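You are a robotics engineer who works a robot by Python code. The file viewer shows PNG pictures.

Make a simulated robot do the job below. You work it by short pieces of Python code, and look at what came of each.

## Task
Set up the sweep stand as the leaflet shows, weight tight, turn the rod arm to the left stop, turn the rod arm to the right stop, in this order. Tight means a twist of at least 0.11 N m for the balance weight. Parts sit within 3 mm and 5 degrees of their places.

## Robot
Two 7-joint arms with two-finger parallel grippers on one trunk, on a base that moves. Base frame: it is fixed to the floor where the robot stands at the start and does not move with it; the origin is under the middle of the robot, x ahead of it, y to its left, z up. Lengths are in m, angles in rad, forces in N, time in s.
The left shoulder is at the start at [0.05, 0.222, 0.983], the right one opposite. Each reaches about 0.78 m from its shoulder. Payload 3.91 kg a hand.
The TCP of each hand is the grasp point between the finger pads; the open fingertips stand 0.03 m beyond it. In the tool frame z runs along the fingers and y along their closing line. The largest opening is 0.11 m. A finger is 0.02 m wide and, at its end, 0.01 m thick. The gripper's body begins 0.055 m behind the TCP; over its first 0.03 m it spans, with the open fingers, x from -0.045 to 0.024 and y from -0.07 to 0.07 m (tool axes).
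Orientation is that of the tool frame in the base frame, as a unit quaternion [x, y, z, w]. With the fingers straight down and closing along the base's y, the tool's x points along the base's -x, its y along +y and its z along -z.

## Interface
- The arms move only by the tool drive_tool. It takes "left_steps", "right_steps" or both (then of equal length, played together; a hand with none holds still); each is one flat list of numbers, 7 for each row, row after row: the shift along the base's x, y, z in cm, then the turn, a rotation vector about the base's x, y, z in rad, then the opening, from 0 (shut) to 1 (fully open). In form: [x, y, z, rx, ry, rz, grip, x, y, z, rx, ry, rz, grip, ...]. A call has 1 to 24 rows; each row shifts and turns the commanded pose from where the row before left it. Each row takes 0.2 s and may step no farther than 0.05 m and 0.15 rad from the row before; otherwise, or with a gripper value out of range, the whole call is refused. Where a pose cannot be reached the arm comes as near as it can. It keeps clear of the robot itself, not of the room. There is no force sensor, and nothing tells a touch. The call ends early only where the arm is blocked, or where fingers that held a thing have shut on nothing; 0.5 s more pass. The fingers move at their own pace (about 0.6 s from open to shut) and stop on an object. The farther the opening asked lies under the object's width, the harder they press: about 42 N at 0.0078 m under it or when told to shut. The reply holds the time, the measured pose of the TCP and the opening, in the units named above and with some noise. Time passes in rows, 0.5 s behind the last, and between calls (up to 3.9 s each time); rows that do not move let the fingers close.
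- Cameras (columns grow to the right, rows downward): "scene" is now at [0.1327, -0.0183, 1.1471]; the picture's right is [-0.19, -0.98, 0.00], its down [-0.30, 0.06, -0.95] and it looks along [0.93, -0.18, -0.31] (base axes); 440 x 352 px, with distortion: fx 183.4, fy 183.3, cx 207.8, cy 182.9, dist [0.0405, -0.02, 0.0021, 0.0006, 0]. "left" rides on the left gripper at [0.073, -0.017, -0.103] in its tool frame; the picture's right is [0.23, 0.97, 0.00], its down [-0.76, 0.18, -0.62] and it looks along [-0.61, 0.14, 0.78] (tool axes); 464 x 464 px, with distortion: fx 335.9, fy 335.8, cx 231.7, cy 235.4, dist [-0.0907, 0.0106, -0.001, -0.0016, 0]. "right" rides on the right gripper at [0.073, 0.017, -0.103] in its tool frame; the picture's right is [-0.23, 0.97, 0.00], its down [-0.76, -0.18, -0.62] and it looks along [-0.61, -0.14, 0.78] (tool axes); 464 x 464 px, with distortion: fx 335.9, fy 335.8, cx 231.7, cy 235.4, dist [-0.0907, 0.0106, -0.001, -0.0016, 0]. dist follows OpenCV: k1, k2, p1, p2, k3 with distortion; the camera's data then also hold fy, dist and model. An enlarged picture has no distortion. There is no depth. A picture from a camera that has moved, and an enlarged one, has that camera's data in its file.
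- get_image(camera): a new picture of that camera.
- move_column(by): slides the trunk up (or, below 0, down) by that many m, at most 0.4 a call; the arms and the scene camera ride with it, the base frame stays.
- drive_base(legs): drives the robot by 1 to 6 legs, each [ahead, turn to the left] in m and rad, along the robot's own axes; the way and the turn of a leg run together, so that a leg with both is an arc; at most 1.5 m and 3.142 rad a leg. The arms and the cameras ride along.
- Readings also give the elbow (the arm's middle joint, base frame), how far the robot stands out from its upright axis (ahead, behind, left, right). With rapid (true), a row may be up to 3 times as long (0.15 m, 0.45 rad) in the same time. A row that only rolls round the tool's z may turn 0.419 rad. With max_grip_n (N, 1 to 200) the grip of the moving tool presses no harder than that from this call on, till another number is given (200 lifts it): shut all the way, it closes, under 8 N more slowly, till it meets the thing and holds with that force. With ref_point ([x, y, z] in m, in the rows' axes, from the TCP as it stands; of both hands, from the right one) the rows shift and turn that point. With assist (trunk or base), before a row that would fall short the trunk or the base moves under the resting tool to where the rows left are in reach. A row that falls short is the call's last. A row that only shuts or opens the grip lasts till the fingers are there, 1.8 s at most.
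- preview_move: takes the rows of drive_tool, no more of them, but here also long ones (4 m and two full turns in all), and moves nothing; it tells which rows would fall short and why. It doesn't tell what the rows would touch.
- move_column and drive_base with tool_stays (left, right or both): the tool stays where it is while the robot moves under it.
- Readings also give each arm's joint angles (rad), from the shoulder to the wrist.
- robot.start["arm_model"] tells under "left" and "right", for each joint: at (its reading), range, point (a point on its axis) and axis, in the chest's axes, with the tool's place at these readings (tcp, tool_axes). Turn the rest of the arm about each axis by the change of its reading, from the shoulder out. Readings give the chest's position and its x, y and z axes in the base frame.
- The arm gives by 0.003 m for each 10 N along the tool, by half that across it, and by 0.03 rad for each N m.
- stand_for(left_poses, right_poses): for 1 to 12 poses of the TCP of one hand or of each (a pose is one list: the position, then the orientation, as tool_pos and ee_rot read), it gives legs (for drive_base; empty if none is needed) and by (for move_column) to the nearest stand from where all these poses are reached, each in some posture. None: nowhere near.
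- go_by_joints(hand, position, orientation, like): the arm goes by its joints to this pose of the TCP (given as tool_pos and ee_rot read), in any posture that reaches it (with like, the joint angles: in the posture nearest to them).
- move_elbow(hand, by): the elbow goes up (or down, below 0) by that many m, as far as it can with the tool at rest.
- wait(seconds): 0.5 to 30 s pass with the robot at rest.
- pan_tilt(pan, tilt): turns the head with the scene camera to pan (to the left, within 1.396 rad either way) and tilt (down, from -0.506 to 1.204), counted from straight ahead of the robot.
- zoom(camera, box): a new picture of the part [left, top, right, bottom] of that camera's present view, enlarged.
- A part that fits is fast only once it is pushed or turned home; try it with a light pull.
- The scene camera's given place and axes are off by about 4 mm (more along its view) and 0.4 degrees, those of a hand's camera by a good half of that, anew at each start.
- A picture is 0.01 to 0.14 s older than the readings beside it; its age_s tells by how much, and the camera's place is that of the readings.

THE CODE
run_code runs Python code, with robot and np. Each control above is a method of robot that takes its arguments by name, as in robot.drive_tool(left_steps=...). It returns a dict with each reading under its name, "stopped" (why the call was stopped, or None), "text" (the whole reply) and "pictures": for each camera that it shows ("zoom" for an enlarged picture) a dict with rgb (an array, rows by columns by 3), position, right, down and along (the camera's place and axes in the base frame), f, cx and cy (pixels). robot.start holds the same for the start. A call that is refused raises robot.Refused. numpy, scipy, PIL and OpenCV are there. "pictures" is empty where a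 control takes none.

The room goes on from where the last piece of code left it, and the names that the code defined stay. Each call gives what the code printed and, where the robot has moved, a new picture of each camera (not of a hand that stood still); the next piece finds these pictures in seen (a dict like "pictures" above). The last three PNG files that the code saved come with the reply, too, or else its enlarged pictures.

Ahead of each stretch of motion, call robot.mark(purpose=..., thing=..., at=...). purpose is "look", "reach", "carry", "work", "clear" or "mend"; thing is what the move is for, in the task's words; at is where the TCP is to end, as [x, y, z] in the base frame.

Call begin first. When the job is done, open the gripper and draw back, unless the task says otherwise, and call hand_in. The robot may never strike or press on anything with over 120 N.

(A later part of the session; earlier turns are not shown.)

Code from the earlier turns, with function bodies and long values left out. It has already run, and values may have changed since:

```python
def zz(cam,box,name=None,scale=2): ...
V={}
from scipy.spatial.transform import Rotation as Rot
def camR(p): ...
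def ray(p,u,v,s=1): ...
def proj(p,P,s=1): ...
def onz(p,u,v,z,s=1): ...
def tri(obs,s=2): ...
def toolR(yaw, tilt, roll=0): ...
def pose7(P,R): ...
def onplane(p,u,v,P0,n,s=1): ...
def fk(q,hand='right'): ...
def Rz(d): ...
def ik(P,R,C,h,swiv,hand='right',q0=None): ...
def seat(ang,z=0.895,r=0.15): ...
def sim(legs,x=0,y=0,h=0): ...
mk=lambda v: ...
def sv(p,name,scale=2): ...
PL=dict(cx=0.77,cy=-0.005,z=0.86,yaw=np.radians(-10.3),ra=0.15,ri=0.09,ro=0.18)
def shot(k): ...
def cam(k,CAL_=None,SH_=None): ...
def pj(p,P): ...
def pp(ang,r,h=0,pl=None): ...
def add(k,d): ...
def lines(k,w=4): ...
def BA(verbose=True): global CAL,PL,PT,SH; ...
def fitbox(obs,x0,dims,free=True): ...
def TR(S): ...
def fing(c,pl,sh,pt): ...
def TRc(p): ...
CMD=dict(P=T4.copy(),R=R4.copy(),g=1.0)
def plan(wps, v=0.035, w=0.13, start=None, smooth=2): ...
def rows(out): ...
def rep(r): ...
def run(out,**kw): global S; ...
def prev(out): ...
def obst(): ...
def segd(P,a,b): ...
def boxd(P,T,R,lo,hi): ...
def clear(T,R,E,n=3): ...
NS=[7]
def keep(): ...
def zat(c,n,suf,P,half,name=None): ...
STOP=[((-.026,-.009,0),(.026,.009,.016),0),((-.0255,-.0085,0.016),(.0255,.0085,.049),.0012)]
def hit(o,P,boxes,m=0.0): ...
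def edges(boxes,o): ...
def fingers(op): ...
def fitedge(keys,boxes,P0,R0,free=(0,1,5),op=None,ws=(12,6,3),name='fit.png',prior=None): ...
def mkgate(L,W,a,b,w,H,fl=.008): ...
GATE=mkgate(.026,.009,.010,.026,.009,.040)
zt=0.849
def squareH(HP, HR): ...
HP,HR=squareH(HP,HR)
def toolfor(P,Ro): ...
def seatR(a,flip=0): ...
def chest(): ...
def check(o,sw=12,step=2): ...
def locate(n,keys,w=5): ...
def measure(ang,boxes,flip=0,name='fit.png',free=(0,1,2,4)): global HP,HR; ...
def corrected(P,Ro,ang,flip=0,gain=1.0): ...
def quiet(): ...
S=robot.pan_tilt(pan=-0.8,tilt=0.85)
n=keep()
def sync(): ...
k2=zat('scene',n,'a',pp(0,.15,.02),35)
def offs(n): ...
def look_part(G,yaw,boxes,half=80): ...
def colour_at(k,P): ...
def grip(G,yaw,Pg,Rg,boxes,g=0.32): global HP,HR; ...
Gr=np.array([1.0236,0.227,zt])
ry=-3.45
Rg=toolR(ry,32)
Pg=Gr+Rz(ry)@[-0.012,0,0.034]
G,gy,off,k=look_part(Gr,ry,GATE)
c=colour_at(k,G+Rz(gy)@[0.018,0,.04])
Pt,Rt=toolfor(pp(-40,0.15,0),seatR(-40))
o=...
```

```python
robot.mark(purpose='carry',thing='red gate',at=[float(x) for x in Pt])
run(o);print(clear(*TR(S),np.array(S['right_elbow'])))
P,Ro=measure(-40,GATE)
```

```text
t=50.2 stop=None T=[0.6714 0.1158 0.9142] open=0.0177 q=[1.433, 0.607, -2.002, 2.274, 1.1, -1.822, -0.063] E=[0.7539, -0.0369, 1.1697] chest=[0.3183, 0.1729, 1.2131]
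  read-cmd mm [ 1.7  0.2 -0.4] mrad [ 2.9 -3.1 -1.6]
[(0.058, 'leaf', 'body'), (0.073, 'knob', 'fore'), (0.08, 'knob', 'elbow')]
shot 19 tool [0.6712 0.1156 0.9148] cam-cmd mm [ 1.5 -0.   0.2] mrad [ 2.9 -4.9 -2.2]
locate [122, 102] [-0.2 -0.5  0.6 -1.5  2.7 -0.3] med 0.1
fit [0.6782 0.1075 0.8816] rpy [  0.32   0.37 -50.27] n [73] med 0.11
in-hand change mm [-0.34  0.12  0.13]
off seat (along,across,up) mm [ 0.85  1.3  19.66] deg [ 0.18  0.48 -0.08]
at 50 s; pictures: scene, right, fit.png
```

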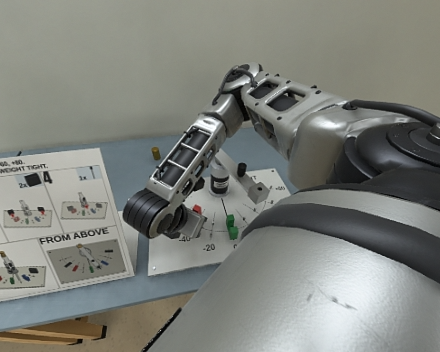

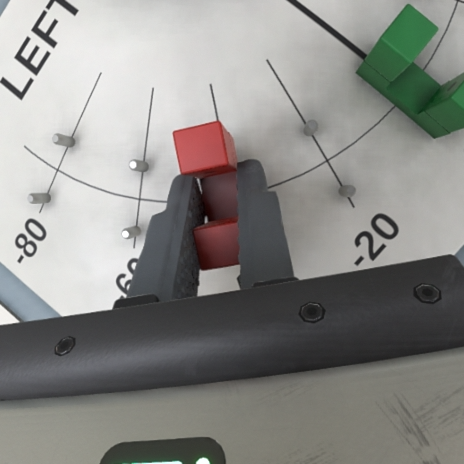

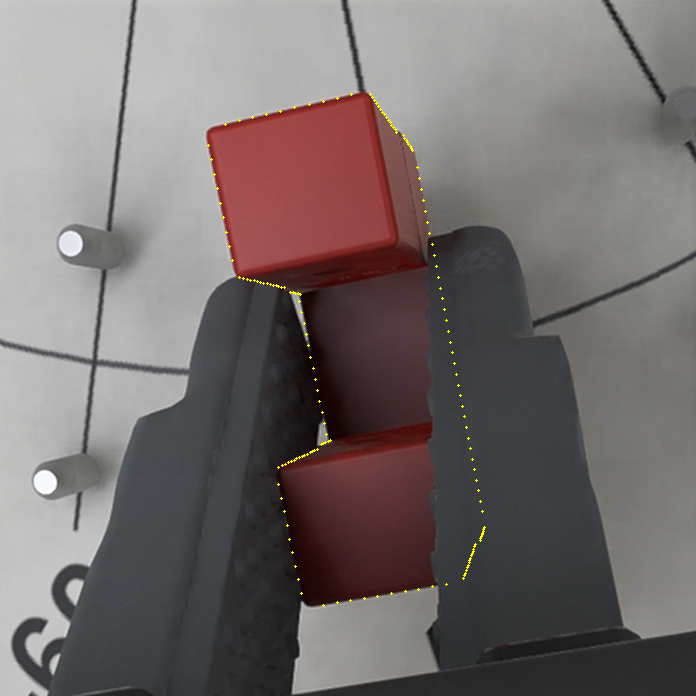

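```python
def seatit(P,Ro,ang,boxes,thing,flip=0):
    Pt,Rt=corrected(P,Ro,ang,flip,gain=0.6)
    run(plan([(Pt+[0,0,0.0175],Rt,0),(Pt+[0,0,0.008],Rt,0,0.004)],smooth=0))
    dz=S['right_tool_pos'][2]-CMD['P'][2]
    P,Ro=measure(ang,boxes,flip,name=None)
    if P[2]-PL['z']>0.0105: print('NOT ON PINS');return Pt,Rt,P,Ro
    robot.mark(purpose='work',thing=thing,at=[float(x) for x in Pt])
    Pt=Pt+[0,0,0.008-(P[2]-PL['z'])]
    run(plan([(Pt+[0,0,-0.005],Rt,0,0.005)],smooth=0))
    P,Ro=measure(ang,boxes,flip);return Pt,Rt,P,Ro
Pt,Rt,P,Ro=seatit(P,Ro,-40,GATE,'red gate')
```

```text
t=51.3 stop=None T=[0.6685 0.1154 0.9028] open=0.0177 q=[1.461, 0.565, -2.075, 2.25, 1.107, -1.77, -0.031] E=[0.7546, -0.0271, 1.1687] chest=[0.3185, 0.1729, 1.2126]
  read-cmd mm [ 0.5 -0.2 -0. ] mrad [-4.3 -2.6 -1.5]
shot 20 tool [0.6696 0.1152 0.9032] cam-cmd mm [ 1.6 -0.4  0.3] mrad [-3.3 -3.6 -1.2]
locate [117, 100] [-0.2  0.3  0.6 -1.9  1.6 -0.1] med 0.12
fit [0.6767 0.1067 0.8701] rpy [ -0.07  -0.18 -50.17] n [73] med 0.11
in-hand change mm [-0.31  0.12  0.12]
off seat (along,across,up) mm [-0.34 -0.09  8.3 ] deg [-0.14 -0.06  0.01]
t=52.2 stop=None T=[0.6685 0.116  0.8943] open=0.0177 q=[1.442, 0.56, -2.087, 2.231, 1.082, -1.759, -0.031] E=[0.7526, -0.0255, 1.1701] chest=[0.317, 0.1726, 1.2122]
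  read-cmd mm [0.5 0.4 4.8] mrad [-4.7 -4.5 -3. ]
shot 21 tool [0.6677 0.1161 0.8939] cam-cmd mm [-0.3  0.5  4.4] mrad [-3.  -5.2 -1.1]
locate [111, 88] [-1.3 -1.3 -0.5 -1.5  0.7 -0.6] med 0.13
fit [0.6748 0.1076 0.8608] rpy [  0.01  -0.25 -50.16] n [73] med 0.12
in-hand change mm [-0.3   0.12  0.1 ]
off seat (along,across,up) mm [-0.3  -0.09  0.11] deg [-0.01 -0.17  0.03]
at 52 s; pictures: scene, right, fit.png
```

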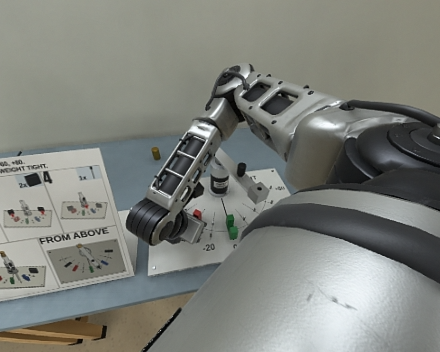

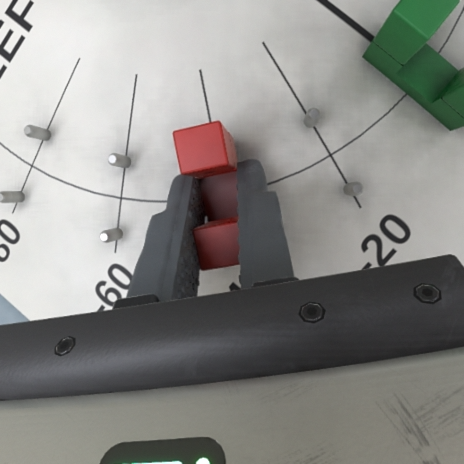

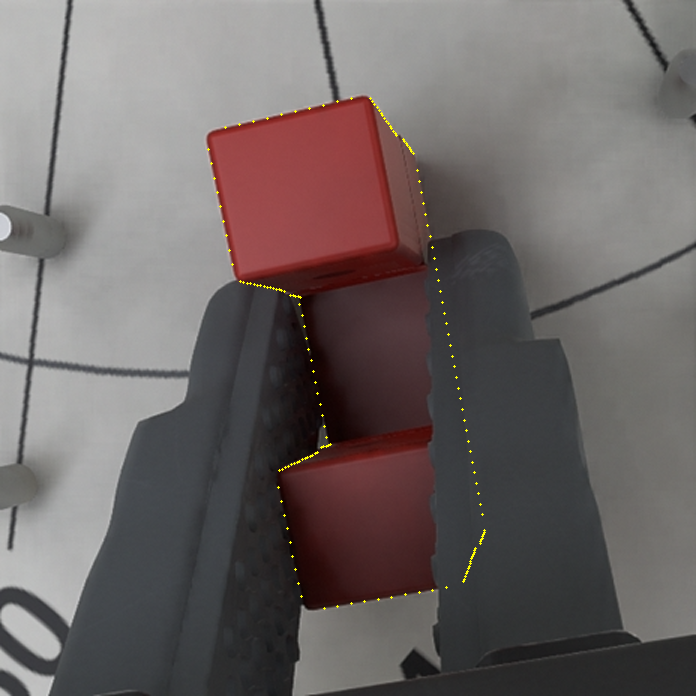

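```python
Gb=np.array([1.0478,-0.1253,zt]);by=-4.2
C,h=chest()
for t in (44,):
  for hh in (h,0,-10):
    for nm,P,R in [('pick',Gb+Rz(by)@[-0.011,0,0.033],toolR(by,t)),('pl',pp(40,.161,.033),toolR(29.8,t)),('hi',pp(40,.161,.07),toolR(29.8,t))]:
      if nm=='pick' and hh!=h: continue
      for sw in (-30,-10,10,30):
        q,e,E,d=ik(P,R,C,hh,sw,q0=[1.4,1.2,-2.1,2.0,0.3,-0.6,-1.8]);print(round(hh),nm,sw,np.round(q,2),round(e,4),round(d,3),E,clear(P,R,E,2))
```

```text
25 pick -30 [ 0.41  1.05 -0.48  1.24  0.66 -0.74 -2.45] 0.0001 0.5 [ 0.6359 -0.2024  1.0751] [(0.067, 'bar', 'wrist'), (0.075, 'bar', 'fore')]
25 pick -10 [ 0.54  1.13 -0.75  1.24  0.71 -0.67 -2.32] 0.0001 0.5 [ 0.6454 -0.2099  1.1012] [(0.067, 'bar', 'wrist'), (0.076, 'bar', 'fore')]
25 pick 10 [ 0.87  1.21 -1.27  1.24  0.76 -0.57 -2.13] 0.0 0.5 [ 0.6608 -0.2118  1.1379] [(0.067, 'bar', 'wrist'), (0.077, 'bar', 'fore')]
25 pick 30 [ 1.42  1.19 -2.08  1.24  0.77 -0.43 -1.82] 0.0 0.5 [ 0.684  -0.1985  1.1842] [(0.067, 'bar', 'wrist'), (0.077, 'bar', 'fore')]
25 pl -30 [ 1.57  2.56 -2.52  2.43  0.64 -0.24 -3.  ] 0.0001 0.241 [ 0.3114 -0.2667  1.1972] [(0.036, 'block', 'cam'), (0.042, 'block', 'body')]
25 pl -10 [ 1.56  2.56 -2.52  2.43  0.64 -0.24 -3.  ] 0.0001 0.241 [ 0.3116 -0.2668  1.1974] [(0.036, 'block', 'cam'), (0.042, 'block', 'body')]
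25 pl 10 [ 1.56  2.56 -2.52  2.43  0.64 -0.24 -3.  ] 0.0 0.241 [ 0.3118 -0.2669  1.1975] [(0.036, 'block', 'cam'), (0.042, 'block', 'body')]
25 pl 30 [ 1.55  2.54 -2.52  2.43  0.58 -0.23 -2.93] 0.0 0.241 [ 0.316  -0.2694  1.201 ] [(0.036, 'block', 'cam'), (0.042, 'block', 'body')]
25 hi -30 [ 1.41  2.56 -2.36  2.51  0.75 -0.21 -3.  ] 0.0026 0.215 [ 0.3154 -0.2682  1.2369] [(0.019, 'block', 'body'), (0.031, 'block', 'fing')]
25 hi -10 [ 1.41  2.56 -2.36  2.51  0.75 -0.2  -3.  ] 0.0025 0.215 [ 0.3155 -0.2682  1.2371] [(0.019, 'block', 'body'), (0.031, 'block', 'fing')]
25 hi 10 [ 1.41  2.56 -2.36  2.51  0.75 -0.2  -3.  ] 0.0025 0.215 [ 0.3157 -0.2683  1.2372] [(0.019, 'block', 'body'), (0.031, 'block', 'fing')]
25 hi 30 [ 1.41  2.56 -2.36  2.51  0.75 -0.2  -3.  ] 0.0025 0.215 [ 0.3158 -0.2683  1.2374] [(0.019, 'block', 'body'), (0.031, 'block', 'fing')]
0 pl -30 [-0.74  1.02  0.12  2.37  0.69 -0.67 -3.  ] 0.0 0.258 [ 0.2778 -0.3037  1.0841] [(0.036, 'block', 'cam'), (0.042, 'block', 'body')]
0 pl -10 [-0.74  1.02  0.12  2.37  0.69 -0.67 -3.  ] 0.0 0.258 [ 0.2779 -0.3039  1.0844] [(0.036, 'block', 'cam'), (0.042, 'block', 'body')]
0 pl 10 [-0.79  1.32  0.03  2.37  0.4  -0.5  -2.52] 0.0 0.258 [ 0.3287 -0.338   1.1465] [(0.036, 'block', 'cam'), (0.042, 'block', 'body')]
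0 pl 30 [ 1.69  1.56 -2.57  2.37 -0.02 -0.45 -1.94] 0.0 0.258 [ 0.3831 -0.347   1.1972] [(0.036, 'block', 'cam'), (0.042, 'block', 'body')]
0 hi -30 [ 1.87  1.73 -2.57  2.46  0.45 -0.51 -2.43] 0.0002 0.234 [ 0.3369 -0.3451  1.1855] [(0.019, 'block', 'body'), (0.031, 'block', 'fing')]
0 hi -10 [ 1.87  1.73 -2.57  2.46  0.45 -0.51 -2.42] 0.0001 0.234 [ 0.337  -0.3451  1.1855] [(0.019, 'block', 'body'), (0.031, 'block', 'fing')]
0 hi 10 [ 1.87  1.73 -2.57  2.46  0.45 -0.51 -2.42] 0.0 0.234 [ 0.3373 -0.3452  1.1856] [(0.019, 'block', 'body'), (0.031, 'block', 'fing')]
0 hi 30 [-0.15  1.71 -0.66  2.46  0.04 -0.45 -1.87] 0.0 0.234 [ 0.387  -0.346   1.2385] [(0.019, 'block', 'body'), (0.031, 'block', 'fing')]
-10 pl -30 [-0.17  1.07 -0.39  2.28  0.73 -0.75 -3.  ] 0.0 0.281 [ 0.2759 -0.3071  1.0616] [(0.036, 'block', 'cam'), (0.042, 'block', 'body')]
-10 pl -10 [-0.08  1.15 -0.52  2.28  0.69 -0.69 -2.89] 0.0 0.281 [ 0.288  -0.32    1.0814] [(0.036, 'block', 'cam'), (0.042, 'block', 'body')]
-10 pl 10 [ 0.75  1.34 -1.47  2.28  0.42 -0.51 -2.41] 0.0 0.281 [ 0.3389 -0.3462  1.1493] [(0.036, 'block', 'cam'), (0.042, 'block', 'body')]
-10 pl 30 [ 1.72  1.19 -2.55  2.28 -0.06 -0.45 -1.72] 0.0 0.281 [ 0.401  -0.344   1.2135] [(0.036, 'block', 'cam'), (0.042, 'block', 'body')]
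-10 hi -30 [-0.17  1.09 -0.28  2.36  0.81 -0.85 -2.99] 0.0 0.259 [ 0.2772 -0.312   1.0697] [(0.019, 'block', 'body'), (0.031, 'block', 'fing')]
-10 hi -10 [ 0.08  1.29 -0.61  2.36  0.73 -0.69 -2.76] 0.0001 0.259 [ 0.3018 -0.3373  1.1198] [(0.019, 'block', 'body'), (0.031, 'block', 'fing')]
-10 hi 10 [ 0.97  1.4  -1.58  2.36  0.56 -0.56 -2.45] 0.0 0.259 [ 0.3345 -0.3504  1.172 ] [(0.019, 'block', 'body'), (0.031, 'block', 'fing')]
-10 hi 30 [ 1.87  1.28 -2.57  2.36  0.25 -0.46 -2.  ] 0.0 0.259 [ 0.3749 -0.3491  1.2246] [(0.019, 'block', 'body'), (0.031, 'block', 'fing')]
at 52 s; pictures: none, as the robot has not moved
```

```python
for leg in ([-0.16,0],[-0.18,-0.25],[-0.2,-0.4]):
    x=sim([leg],C[0],C[1],np.radians(h));C2=np.array([x[0],x[1],C[2]]);h2=np.degrees(x[2])
    for nm,P,R in [('pl',pp(40,.161,.033),toolR(29.8,44)),('hi',pp(40,.161,.07),toolR(29.8,44))]:
      for sw in (0,15):
        q,e,E,d=ik(P,R,C2,h2,sw,q0=[1.4,1.2,-2.1,2.0,0.3,-0.6,-1.8]);print(leg,nm,sw,np.round(q,2),round(e,4),round(d,3),E)
Rg=toolR(by,44);Pg=Gb+Rz(by)@[-0.011,0,0.0335]
P0=Pt+[0,0,-0.0005]
o=plan([(P0,Rt,0)],smooth=0)+[(P0,Rt,0.36)]
o+=plan([(Pt+[0,0,0.05],Rt,0.36)],v=0.025,start=o[-1],smooth=0)[1:]
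o2=plan([([0.72,0.115,1.02],toolR(-38,34),0.36),([0.82,0.08,1.07],toolR(-22,38),0.36),([0.95,-0.05,1.06],toolR(-8,42),0.38),(Pg+[-0.015,0.005,0.09],Rg,0.38),(Pg+[-0.003,0,0.047],Rg,0.38,0.025)],v=0.045,start=o[-1],smooth=1)
check(o2,step=1);prev(o+o2[1:])
```

```text
[-0.16, 0] pl 0 [ 1.82  1.82 -2.57  2.26  0.17 -0.52 -1.98] 0.0001 0.285 [ 0.3864 -0.3625  1.1805]
[-0.16, 0] pl 15 [ 1.82  1.82 -2.57  2.26  0.17 -0.52 -1.98] 0.0 0.285 [ 0.3866 -0.3625  1.1806]
[-0.16, 0] hi 0 [ 2.08  2.06 -2.56  2.35  0.61 -0.69 -2.53] 0.0 0.264 [ 0.3306 -0.3626  1.1342]
[-0.16, 0] hi 15 [ 1.68  1.88 -2.3   2.35  0.4  -0.57 -2.17] 0.0 0.264 [ 0.3685 -0.3675  1.191 ]
[-0.18, -0.25] pl 0 [ 0.29  1.26 -0.79  2.04  0.61 -0.62 -2.48] 0.0 0.34 [ 0.3335 -0.3579  1.1172]
[-0.18, -0.25] pl 15 [ 1.1   1.34 -1.71  2.04  0.43 -0.5  -2.11] 0.0 0.34 [ 0.3675 -0.3571  1.1695]
[-0.18, -0.25] hi 0 [ 0.33  1.33 -0.75  2.12  0.72 -0.68 -2.5 ] 0.0 0.322 [ 0.333  -0.3641  1.1361]
[-0.18, -0.25] hi 15 [ 1.4   1.39 -1.93  2.12  0.57 -0.54 -2.18] 0.0 0.322 [ 0.3626 -0.3621  1.1929]
[-0.2, -0.4] pl 0 [ 0.9   1.08 -1.35  1.84  0.77 -0.58 -2.59] 0.0 0.386 [ 0.319  -0.3432  1.1181]
[-0.2, -0.4] pl 15 [ 1.33  1.07 -1.9   1.84  0.64 -0.44 -2.26] 0.0 0.386 [ 0.3468 -0.3405  1.1687]
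[-0.2, -0.4] hi 0 [ 1.    1.13 -1.37  1.92  0.86 -0.64 -2.6 ] 0.0 0.37 [ 0.3184 -0.3499  1.1371]
[-0.2, -0.4] hi 15 [ 1.48  1.11 -1.97  1.92  0.77 -0.49 -2.32] 0.0 0.37 [ 0.3424 -0.3463  1.1914]
0 [0.668  0.1156 0.9445] [ 1.58  0.59 -2.03  2.32  1.23 -1.8  -0.04] 0.0 0.27 [(0.066, 'leaf', 'body'), (0.088, 'block', 'body')]
1 [0.6854 0.1154 0.9697] [ 1.63  0.64 -1.98  2.34  1.24 -1.83 -0.17] 0.0 0.265 [(0.065, 'leaf', 'body'), (0.086, 'block', 'body')]
2 [0.7027 0.1152 0.9948] [ 1.69  0.69 -1.94  2.35  1.26 -1.86 -0.3 ] 0.0 0.262 [(0.066, 'leaf', 'body'), (0.074, 'bar', 'fing')]
3 [0.724  0.1121 1.0179] [ 1.75  0.76 -1.91  2.35  1.25 -1.86 -0.46] 0.0 0.263 [(0.064, 'bar', 'fing'), (0.066, 'leaf', 'body')]
4 [0.7533 0.1033 1.0367] [ 1.81  0.85 -1.91  2.34  1.19 -1.84 -0.67] 0.0 0.265 [(0.052, 'bar', 'fing'), (0.07, 'leaf', 'body')]
5 [0.7867 0.0917 1.0533] [ 1.88  0.95 -1.94  2.31  1.13 -1.77 -0.9 ] 0.0 0.274 [(0.044, 'bar', 'fing'), (0.076, 'leaf', 'body')]
6 [0.8182 0.0764 1.0653] [ 1.96  1.04 -1.99  2.27  1.07 -1.68 -1.11] 0.0 0.283 [(0.035, 'bar', 'fing'), (0.089, 'bar', 'body')]
7 [0.846 0.054 1.068] [ 2.03  1.13 -2.08  2.23  1.02 -1.58 -1.26] 0.0 0.294 [(0.026, 'bar', 'fing'), (0.082, 'bar', 'body')]
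8 [0.872 0.028 1.066] [ 2.13  1.22 -2.2   2.18  0.97 -1.46 -1.41] 0.0 0.306 [(0.037, 'bar', 'fing'), (0.079, 'bar', 'body')]
9 [0.898 0.002 1.064] [ 2.23  1.29 -2.33  2.11  0.94 -1.33 -1.55] 0.0 0.323 [(0.061, 'bar', 'fing'), (0.076, 'bar', 'body')]
10 [ 0.924 -0.024  1.062] [ 2.34  1.34 -2.46  2.03  0.93 -1.21 -1.7 ] 0.0 0.344 [(0.08, 'bar', 'body'), (0.084, 'bar', 'fing')]
11 [ 0.9495 -0.0493  1.0532] [ 2.37  1.37 -2.52  1.92  0.93 -1.08 -1.83] 0.0 0.368 [(0.086, 'bar', 'body'), (0.099, 'bar', 'fing')]
12 [ 0.9739 -0.0732  1.0308] [ 2.17  1.41 -2.38  1.8   0.9  -0.96 -1.92] 0.0 0.394 [(0.088, 'bar', 'body'), (0.094, 'bar', 'neck')]
13 [ 0.9979 -0.0963  1.0017] [ 1.78  1.42 -2.04  1.66  0.88 -0.84 -2.01] 0.0 0.424 [(0.086, 'bar', 'body'), (0.095, 'bar', 'neck')]
14 [ 1.0173 -0.1143  0.9744] [ 1.42  1.39 -1.73  1.53  0.88 -0.73 -2.1 ] 0.0 0.451 [(0.091, 'bar', 'body'), (0.094, 'bar', 'wrist')]
15 [ 1.0278 -0.122   0.951 ] [ 1.23  1.35 -1.57  1.43  0.87 -0.68 -2.13] 0.0 0.468 [(0.088, 'bar', 'wrist'), (0.097, 'bar', 'body')]
16 [ 1.0338 -0.1245  0.9295] [ 1.11  1.31 -1.47  1.36  0.84 -0.63 -2.13] 0.0 0.481 [(0.081, 'bar', 'wrist'), (0.091, 'bar', 'fore')]
21 rows: every row is in reach
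at 52 s; pictures: scene
```

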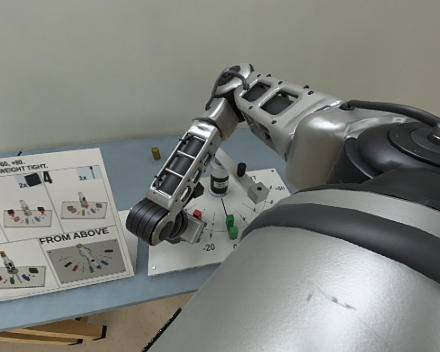

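```python
robot.mark(purpose='clear',thing='red gate',at=[float(x) for x in o[-1][0]])
run(o)
robot.mark(purpose='reach',thing='blue gate',at=[float(x) for x in Pg])
o2=plan([([0.72,0.115,1.02],toolR(-38,34),0.36),([0.83,0.085,1.072],toolR(-22,38),0.36),([0.955,-0.04,1.06],toolR(-8,42),0.38),(Pg+[-0.015,0.005,0.09],Rg,0.38),(Pg+[-0.003,0,0.047],Rg,0.38,0.025)],v=0.045,smooth=1)
run(o2);print(clear(*TR(S),np.array(S['right_elbow'])))
G,gy,off,k=look_part(Gb,by,GATE)
n=NS[0]-1;S2=np.array([0.999,-0.049,zt])
k=zat('right',n,'c',S2+[0,0,.025],90)
S2,RS2=fitedge([k],STOP,S2,Rz(17.4),op=0.044,ws=(16,8,4,3))
```

```text
t=53.7 stop=None T=[0.6683 0.115  0.9434] open=0.0396 q=[1.604, 0.574, -2.059, 2.328, 1.248, -1.77, -0.021] E=[0.7594, -0.0296, 1.2107] chest=[0.3182, 0.1738, 1.2111]
  read-cmd mm [ 0.3 -0.6 -1.1] mrad [2.9 3.8 0.2]
t=57.4 stop=None T=[ 1.0346 -0.1243  0.9279] open=0.0425 q=[1.637, 1.271, -2.18, 1.367, 0.871, -0.517, -1.936] E=[0.6721, -0.2163, 1.207] chest=[0.3184, 0.1737, 1.2111]
  read-cmd mm [ 0.8  0.2 -1.6] mrad [ 3.   2.7 -3.2]
[(0.081, 'bar', 'wrist'), (0.091, 'bar', 'fore'), (0.094, 'bar', 'neck')]
shot 22 tool [ 1.0345 -0.1231  0.9269] cam-cmd mm [ 0.6  1.4 -2.6] mrad [ 3.9  2.3 -2.3]
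fit [ 1.048  -0.1246  0.849 ] rpy [ 0.    0.   -4.07] n [186] med 0.21
Traceback (most recent call last):
  File "code52", line 9, in <module>
    S2,RS2=fitedge([k],STOP,S2,Rz(17.4),op=0.044,ws=(16,8,4,3))
           ~~~~~~~^^^^^^^^^^^^^^^^^^^^^^^^^^^^^^^^^^^^^^^^^^^^^
  File "code31", line 67, in fitedge
    so=least_squares(f,np.zeros(len(free)),loss='cauchy',f_scale=max(0.7,w/5),x_scale=1e-3);P,R=ap(so.x)
  File "code31", line 66, in f
    return np.concatenate(r)
           ~~~~~~~~~~~~~~^^^
ValueError: need at least one array to concatenate
at 57 s; pictures: scene, right, b.png
```

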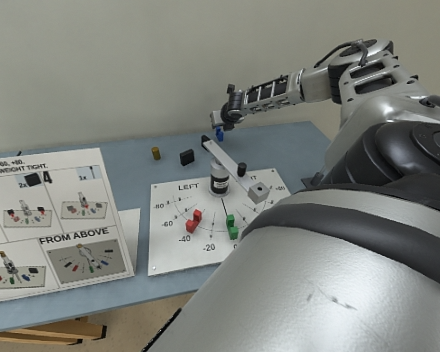

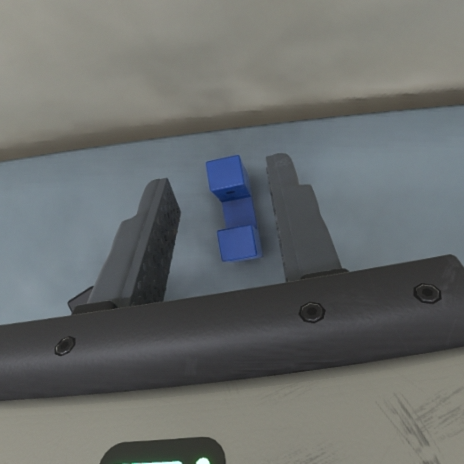

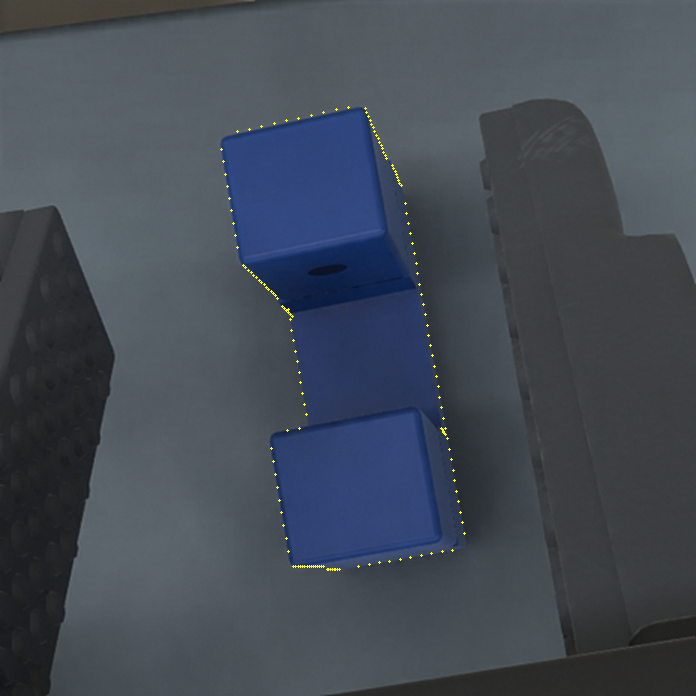

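```python
grip(G,gy,G+Rz(gy)@[-0.0125,0,0.035]-0.6*off,toolR(gy,43),GATE)
```

```text
t=58.9 stop=None T=[ 1.0339 -0.1242  0.8834] open=0.0175 q=[1.504, 1.196, -2.176, 1.26, 0.824, -0.421, -1.834] E=[0.6877, -0.1986, 1.1922] chest=[0.3184, 0.1736, 1.211]
  read-cmd mm [-1.2  0.4 -2.2] mrad [3.8 3.1 1.5]
[(0.069, 'bar', 'wrist'), (0.079, 'bar', 'fore'), (0.082, 'bar', 'neck')]
shot 23 tool [ 1.0341 -0.1239  0.8844] cam-cmd mm [-1.   0.7 -1.2] mrad [4.3 4.5 2.3]
fit [ 1.0477 -0.124   0.8479] rpy [ 0.    0.   -5.39] n [80] med 0.34
[-0.0147 -0.0007  0.0361] [ 0.0255 -0.9997 -0.0039]
at 59 s; pictures: scene, right, fit.png
```

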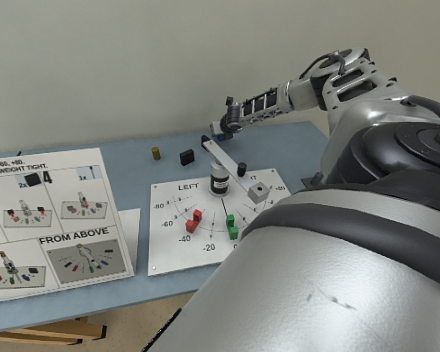

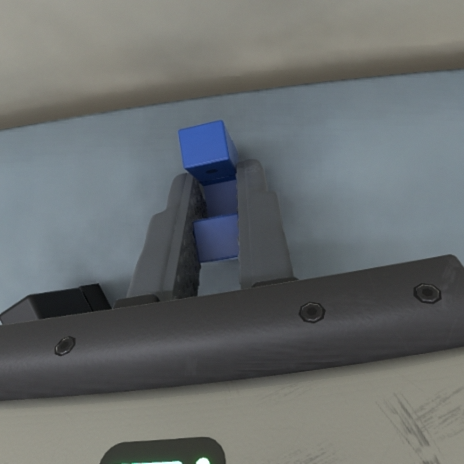

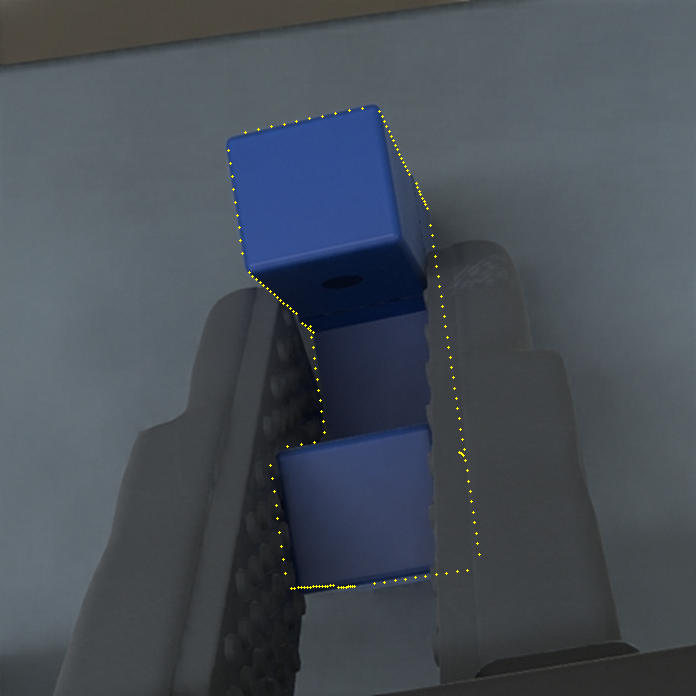

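```python
def inhand(k,G,yaw,boxes):
    global HP,HR
    T,R=TRc(V[k]);HP,HR=squareH(R.T@(G-T),R.T@Rz(yaw));HP[1]=0
    G1,RG1=fitedge([k],boxes,T+R@HP,R@HR,free=(0,2),op=S['right_opening'],prior=[.003,.003,.0005,.02,.02,.03])
    HP=R.T@(G1-T);print('HP',HP)
def grip(G,yaw,Pg,Rg,boxes,g=0.32):
    o=plan([(Pg+[0,0,0.008],Rg,g+0.02),(Pg,Rg,g)],v=0.02,smooth=0)+[(Pg,Rg,g),(Pg,Rg,0.0)]
    run(o);print(clear(*TR(S),np.array(S['right_elbow'])))
    n=keep();k=zat('right',n,'a',G+[0,0,.03],100);inhand(k,G,yaw,boxes)
inhand('r23a',G,gy,GATE)
_ob=obst
ROD=True
def obst():
    o=_ob()
    if ROD: o['rod']=(np.array([[0.687,-0.318,z] for z in np.linspace(0.86,1.01,16)]),0.013)
    return o
C,h=chest()
Pt,Rt=toolfor(pp(40,0.15,0),seatR(40));print(Pt)
for b in (0.22,0.26):
    C2=C-Rz(h)@[b,0,0]
    for nm,P,R in [('pl',Pt,Rt),('hi',Pt+[0,0,.04],Rt)]:
      for sw in (0,15,30):
        q,e,E,d=ik(P,R,C2,h,sw,q0=[1.4,1.2,-2.1,2.0,0.3,-0.6,-1.8]);print(b,nm,sw,np.round(q,2),round(e,4),round(d,3),E,clear(P,R,E,1))
T=CMD['P']+[-0.01,0.02,0.06];E=np.array([0.67,-0.21,1.2])
for b in (0,.08,.16,.26): d=Rz(h)@[b,0,0];print(T-d,clear(T-d,CMD['R'],E-d))
```

```text
fit [ 1.0472 -0.1246  0.8489] rpy [ 0.23  0.   -3.93] n [72] med 0.27
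HP [-0.0144  0.      0.035 ]
[ 0.6312 -0.0893  0.8968]
0.22 pl 0 [-0.58  1.23  0.09  2.14  0.56 -0.68 -2.42] 0.0 0.318 [ 0.347  -0.3698  1.1188] [(0.036, 'block', 'cam')]
0.22 pl 15 [-0.62  1.46  0.    2.14  0.39 -0.57 -2.07] 0.0 0.318 [ 0.3831 -0.3687  1.1721] [(0.036, 'block', 'cam')]
0.22 pl 30 [ 1.87  1.56 -2.57  2.14  0.27 -0.53 -1.85] 0.0 0.318 [ 0.4026 -0.3615  1.1988] [(0.036, 'block', 'cam')]
0.22 hi 0 [ 2.07  1.71 -2.57  2.22  0.6  -0.64 -2.24] 0.0 0.297 [ 0.3683 -0.3761  1.181 ] [(0.018, 'block', 'body')]
0.22 hi 15 [ 1.68  1.66 -2.21  2.22  0.55 -0.6  -2.14] 0.0 0.297 [ 0.3775 -0.3736  1.1977] [(0.018, 'block', 'body')]
0.22 hi 30 [-0.2   1.75 -0.46  2.22  0.3  -0.5  -1.72] 0.0 0.297 [ 0.4097 -0.3544  1.2521] [(0.018, 'block', 'body')]
0.26 pl 0 [-0.16  1.28 -0.29  2.02  0.61 -0.68 -2.4 ] 0.0 0.346 [ 0.3495 -0.3715  1.1195] [(0.036, 'block', 'cam')]
0.26 pl 15 [ 0.6   1.46 -1.18  2.02  0.47 -0.56 -2.07] 0.0 0.346 [ 0.3813 -0.3672  1.1725] [(0.036, 'block', 'cam')]
0.26 pl 30 [ 1.87  1.39 -2.57  2.02  0.28 -0.49 -1.72] 0.0 0.346 [ 0.4077 -0.3516  1.2141] [(0.036, 'block', 'cam')]
0.26 hi 0 [-0.25  1.35 -0.11  2.1   0.72 -0.74 -2.43] 0.0 0.327 [ 0.3495 -0.3779  1.1401] [(0.018, 'block', 'body')]
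0.26 hi 15 [ 1.23  1.53 -1.72  2.1   0.62 -0.6  -2.14] 0.0 0.327 [ 0.3763 -0.3729  1.1976] [(0.018, 'block', 'body')]
0.26 hi 30 [ 2.04  1.5  -2.57  2.1   0.58 -0.57 -2.06] 0.0 0.327 [ 0.3826 -0.3694  1.2104] [(0.018, 'block', 'body')]
[ 1.0251 -0.1046  0.9456] [(0.074, 'bar', 'wrist'), (0.084, 'bar', 'fore'), (0.086, 'bar', 'neck')]
[ 0.9528 -0.1388  0.9456] [(0.055, 'bar', 'body'), (0.085, 'bar', 'wrist'), (0.087, 'bar', 'neck')]
[ 0.8805 -0.173   0.9456] [(0.074, 'bar', 'body'), (0.099, 'knob', 'wrist'), (0.103, 'bar', 'wrist')]
[ 0.7901 -0.2157  0.9456] [(0.026, 'rod', 'body'), (0.06, 'rod', 'neck'), (0.071, 'rod', 'wrist')]
at 59 s; pictures: fit.png
```

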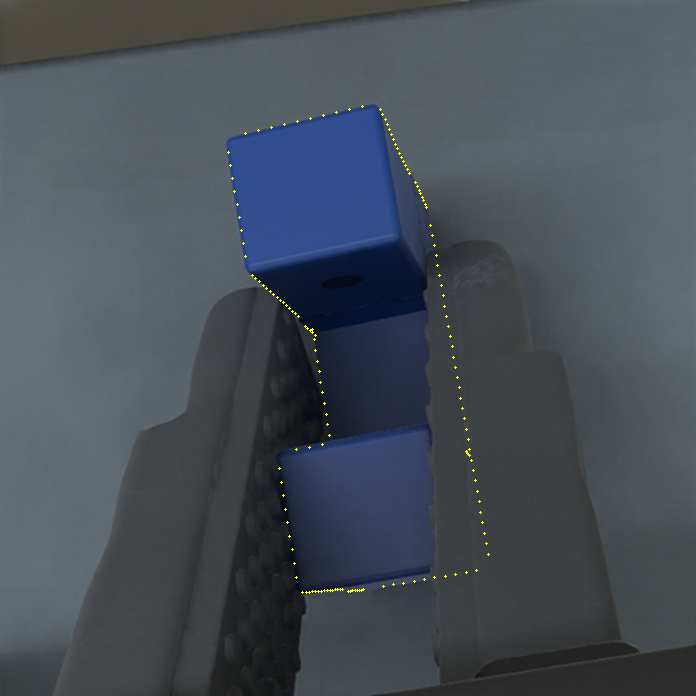

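```python
robot.mark(purpose='carry',thing='blue gate',at=[float(x) for x in Pt])
run(plan([(CMD['P']+[0,0,0.025],None,0),(CMD['P']+[-0.02,-0.002,0.047],None,0),([0.97,-0.135,0.94],None,0)],v=0.035,smooth=0))
S=robot.drive_base(legs=[[0,float(np.radians(-38))]],tool_stays='right');rep(S);sync()
print(chest())
o=plan([([0.80,-0.16,0.94],toolR(0,43),0),([0.69,-0.155,0.932],toolR(12,43),0),(Pt+[0.012,-0.028,0.025],toolR(27,43),0),(Pt+[0,0,0.020],Rt,0,0.02)],v=0.042,smooth=1)
check(o,step=1,sw=20);prev(o)
```

```text
t=60.2 stop=None T=[ 0.9701 -0.1326  0.9402] open=0.0175 q=[1.679, 1.508, -2.129, 1.676, 0.745, -0.656, -1.93] E=[0.6185, -0.2582, 1.2062] chest=[0.3183, 0.1736, 1.211]
  read-cmd mm [0.1 2.4 0.2] mrad [ 5.5 -1.4  2.2]
t=66.3 stop=None T=[ 0.9711 -0.1343  0.9398] open=0.0175 q=[1.518, 0.319, -2.023, 0.909, 1.286, -0.527, -2.361] E=[0.5812, -0.1924, 1.189] chest=[0.3181, 0.1715, 1.2095]
  read-cmd mm [ 1.1  0.7 -0.2] mrad [1.9 0.6 0.8]
(array([0.3181, 0.1715, 1.2095]), np.float64(-12.691003836036035))
0 [ 0.9715 -0.1335  0.9402] [ 1.49  0.32 -1.96  0.9   1.25 -0.55 -2.38] 0.0 0.544 [(0.059, 'bar', 'body'), (0.081, 'bar', 'wrist')]
1 [ 0.9372 -0.1388  0.9401] [ 1.53  0.46 -1.98  1.16  1.07 -0.58 -2.19] 0.0 0.512 [(0.051, 'bar', 'body'), (0.082, 'bar', 'wrist')]
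2 [ 0.9029 -0.1441  0.9401] [ 1.56  0.58 -2.    1.36  0.94 -0.6  -2.06] 0.0 0.481 [(0.051, 'bar', 'body'), (0.082, 'bar', 'wrist')]
3 [ 0.8686 -0.1494  0.9401] [ 1.59  0.68 -2.03  1.53  0.83 -0.63 -1.97] 0.0 0.45 [(0.051, 'bar', 'body'), (0.077, 'knob', 'wrist')]
4 [ 0.8343 -0.1547  0.94  ] [ 1.61  0.79 -2.06  1.69  0.74 -0.65 -1.9 ] 0.0 0.419 [(0.051, 'bar', 'body'), (0.069, 'knob', 'body')]
5 [ 0.7994 -0.1583  0.9393] [ 1.63  0.88 -2.1   1.83  0.65 -0.67 -1.85] 0.0 0.389 [(0.05, 'bar', 'body'), (0.056, 'knob', 'body')]
6 [ 0.7633 -0.1583  0.9373] [ 1.66  0.99 -2.15  1.96  0.58 -0.64 -1.87] 0.0 0.36 [(0.048, 'block', 'body'), (0.049, 'bar', 'body')]
7 [ 0.7267 -0.1567  0.9347] [ 1.68  1.1  -2.2   2.07  0.52 -0.61 -1.91] 0.0 0.333 [(0.04, 'block', 'body'), (0.047, 'bar', 'body')]
8 [ 0.6953 -0.1523  0.9318] [ 1.69  1.19 -2.25  2.16  0.48 -0.57 -1.97] 0.0 0.312 [(0.035, 'block', 'body'), (0.041, 'bar', 'body')]
9 [ 0.6744 -0.1424  0.9286] [ 1.69  1.24 -2.28  2.21  0.47 -0.52 -2.06] 0.0 0.299 [(0.025, 'block', 'body'), (0.032, 'bar', 'body')]
10 [ 0.6588 -0.1299  0.9252] [ 1.68  1.27 -2.29  2.24  0.48 -0.48 -2.15] 0.0 0.291 [(0.02, 'block', 'body'), (0.029, 'bar', 'body')]
11 [ 0.6456 -0.117   0.922 ] [ 1.66  1.28 -2.29  2.26  0.51 -0.44 -2.26] 0.0 0.285 [(0.023, 'block', 'body'), (0.035, 'bar', 'body')]
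12 [ 0.6372 -0.1033  0.9193] [ 1.63  1.27 -2.29  2.29  0.44 -0.46 -2.21] 0.0 0.277 [(0.026, 'block', 'body'), (0.037, 'bar', 'body')]
13 [ 0.6312 -0.0893  0.9168] [ 1.61  1.24 -2.29  2.32  0.38 -0.49 -2.16] 0.0 0.271 [(0.027, 'block', 'body'), (0.038, 'bar', 'body')]
13 rows: every row is in reach
at 66 s; pictures: scene, right, left
```

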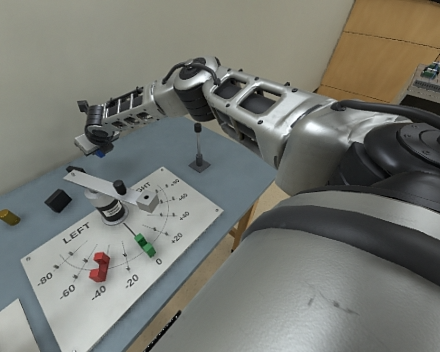

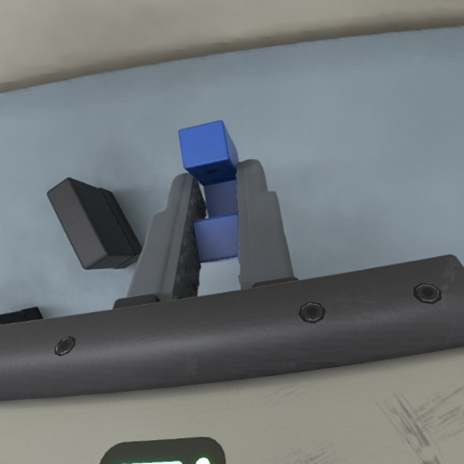

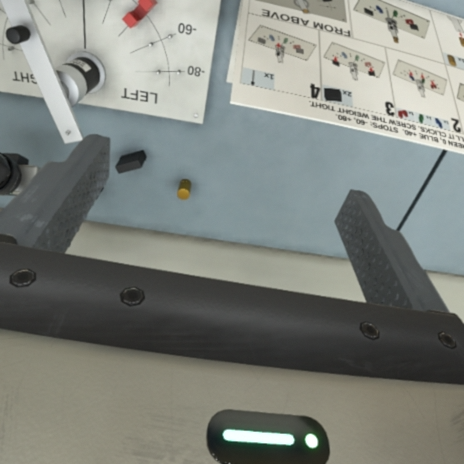

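```python
n=keep();S2=np.array([0.999,-0.049,zt])
k=zat('right',n,'c',S2+[0,0,.025],70)
S2,RS2=fitedge([k],STOP,S2,Rz(17.4),op=0.018,ws=(16,8,4,3),name='b.png')
o=plan([([0.80,-0.168,0.94],toolR(2,43),0),([0.68,-0.17,0.93],toolR(15,43),0),(Pt+[0.0,-0.04,0.024],toolR(27,43),0,0.03),(Pt+[0,0,0.020],Rt,0,0.02)],v=0.044,smooth=1)
run(o);print(clear(*TR(S),np.array(S['right_elbow'])))
P,Ro=measure(40,GATE)
```

```text
shot 24 tool [ 0.9719 -0.1328  0.9405] cam-cmd mm [0.4 0.8 0.4] mrad [ 0.7 -0.5  1.4]
fit [ 0.9997 -0.0474  0.849 ] rpy [ 0.    0.   15.95] n [111] med 1.14
t=69.3 stop=None T=[ 0.6301 -0.0894  0.9162] open=0.0175 q=[1.456, 1.283, -2.126, 2.323, 0.435, -0.511, -2.262] E=[0.3551, -0.353, 1.1892] chest=[0.318, 0.1715, 1.2094]
  read-cmd mm [-1.1 -0.1 -0.6] mrad [-1.  -4.1 -5.1]
[(0.028, 'block', 'body'), (0.039, 'bar', 'body'), (0.042, 'block', 'fing')]
shot 25 tool [ 0.63   -0.0893  0.9172] cam-cmd mm [-1.2  0.   0.4] mrad [-0.3 -1.6 -4.8]
locate [140, 106] [ 0.2  0.  -0.  -0.3  1.  -0.4] med 0.13
fit [ 0.6422 -0.0823  0.8814] rpy [-0.06 -1.66 29.58] n [79] med 0.27
in-hand change mm [ 0.84  0.07 -0.31]
off seat (along,across,up) mm [-0.34  0.22 20.11] deg [-0.12 -1.63 -0.25]
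at 69 s; pictures: scene, right, b.png, fit.png
```

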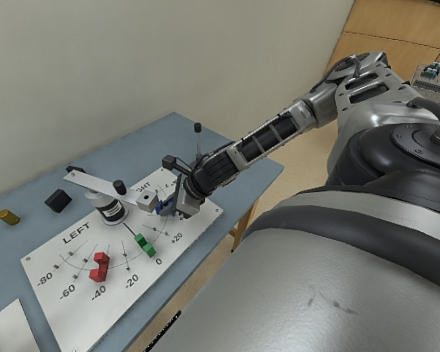

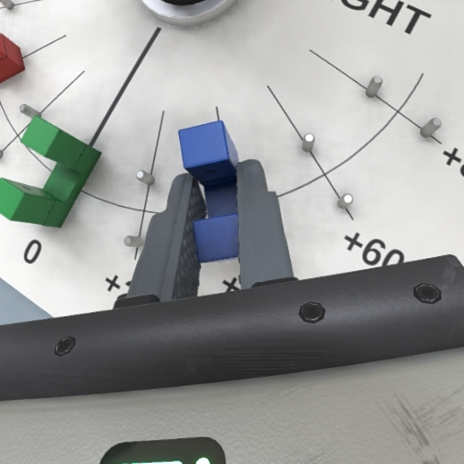

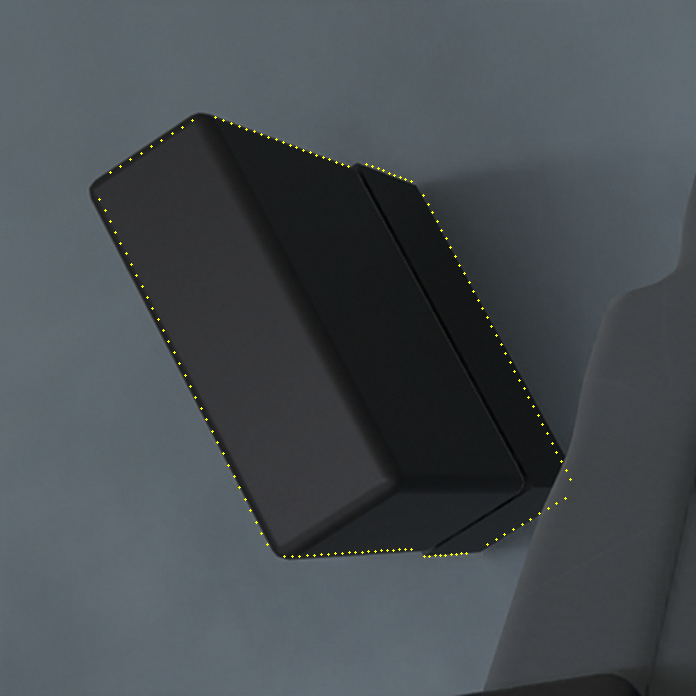

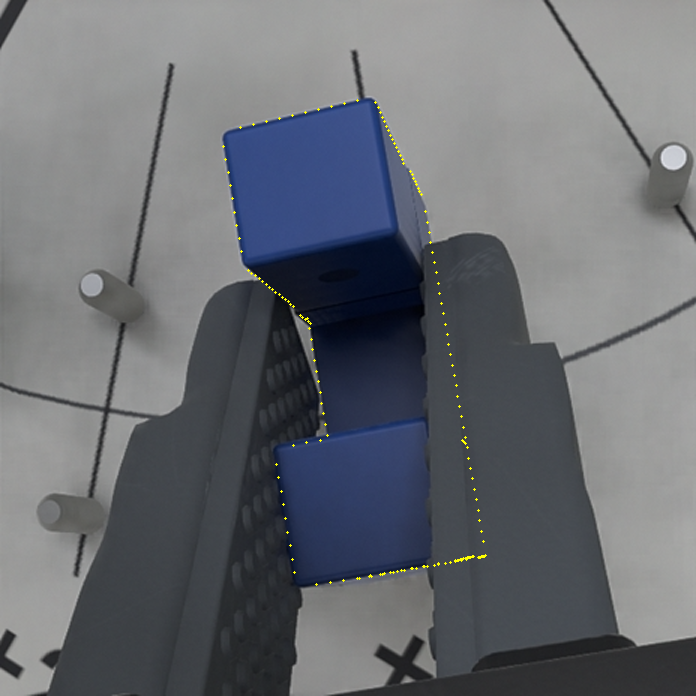

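```python
measure.__defaults__=(0,'fit.png',(0,1,2))
P,Ro=measure(40,GATE,name='b.png')
if np.linalg.norm((P-pp(40,.15))[:2])<0.003:
    Pt,Rt,P,Ro=seatit(P,Ro,40,GATE,'blue gate')
```

```text
shot 26 tool [ 0.63   -0.0893  0.9172] cam-cmd mm [-1.2  0.   0.4] mrad [-0.3 -1.6 -4.8]
locate [139, 107] [ 0.3  0.  -0.  -0.3  0.9 -0.4] med 0.12
fit [ 0.642  -0.0823  0.8801] rpy [-0.06 -0.07 29.57] n [87] med 0.51
in-hand change mm [ 0.65  0.23 -1.61]
off seat (along,across,up) mm [-0.54  0.37 18.78] deg [-0.11 -0.05 -0.25]
t=70.5 stop=None T=[ 0.6303 -0.0894  0.9071] open=0.0175 q=[1.421, 1.265, -2.121, 2.293, 0.394, -0.49, -2.241] E=[0.3604, -0.351, 1.1842] chest=[0.318, 0.1715, 1.2094]
  read-cmd mm [-1.6  0.   1.1] mrad [-2.  -4.   3.3]
shot 27 tool [ 0.6307 -0.0883  0.9061] cam-cmd mm [-1.3  1.1  0.1] mrad [-2.  -4.4  2.9]
locate [138, 105] [ 1.4 -0.4 -1.2 -0.6 -0.9  1. ] med 0.14
fit [ 0.6426 -0.0813  0.869 ] rpy [-0.15 -0.13 30.17] n [88] med 0.45
in-hand change mm [ 0.65  0.22 -1.6 ]
off seat (along,across,up) mm [ 0.76 -0.11  8.74] deg [-0.09 -0.1   0.27]
t=71.4 stop=None T=[ 0.6297 -0.088   0.8968] open=0.0175 q=[1.372, 1.248, -2.103, 2.265, 0.337, -0.476, -2.204] E=[0.3631, -0.3498, 1.1783] chest=[0.3186, 0.1732, 1.2107]
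  read-cmd mm [-2.2  1.4  4.6] mrad [-1.3 -6.5  3.6]
shot 28 tool [ 0.6308 -0.0888  0.8968] cam-cmd mm [-1.2  0.7  4.6] mrad [-2.2 -6.8  3.7]
locate [138, 101] [ 0.9 -0.5 -0.1 -0.3 -0.8  0.8] med 0.13
fit [ 0.6424 -0.0821  0.861 ] rpy [-0.24 -0.25 30.22] n [90] med 0.44
in-hand change mm [ 0.12  0.1  -0.38]
off seat (along,across,up) mm [ 0.43 -0.14 -0.27] deg [-0.18 -0.23  0.32]
at 71 s; pictures: scene, right, b.png, fit.png
```

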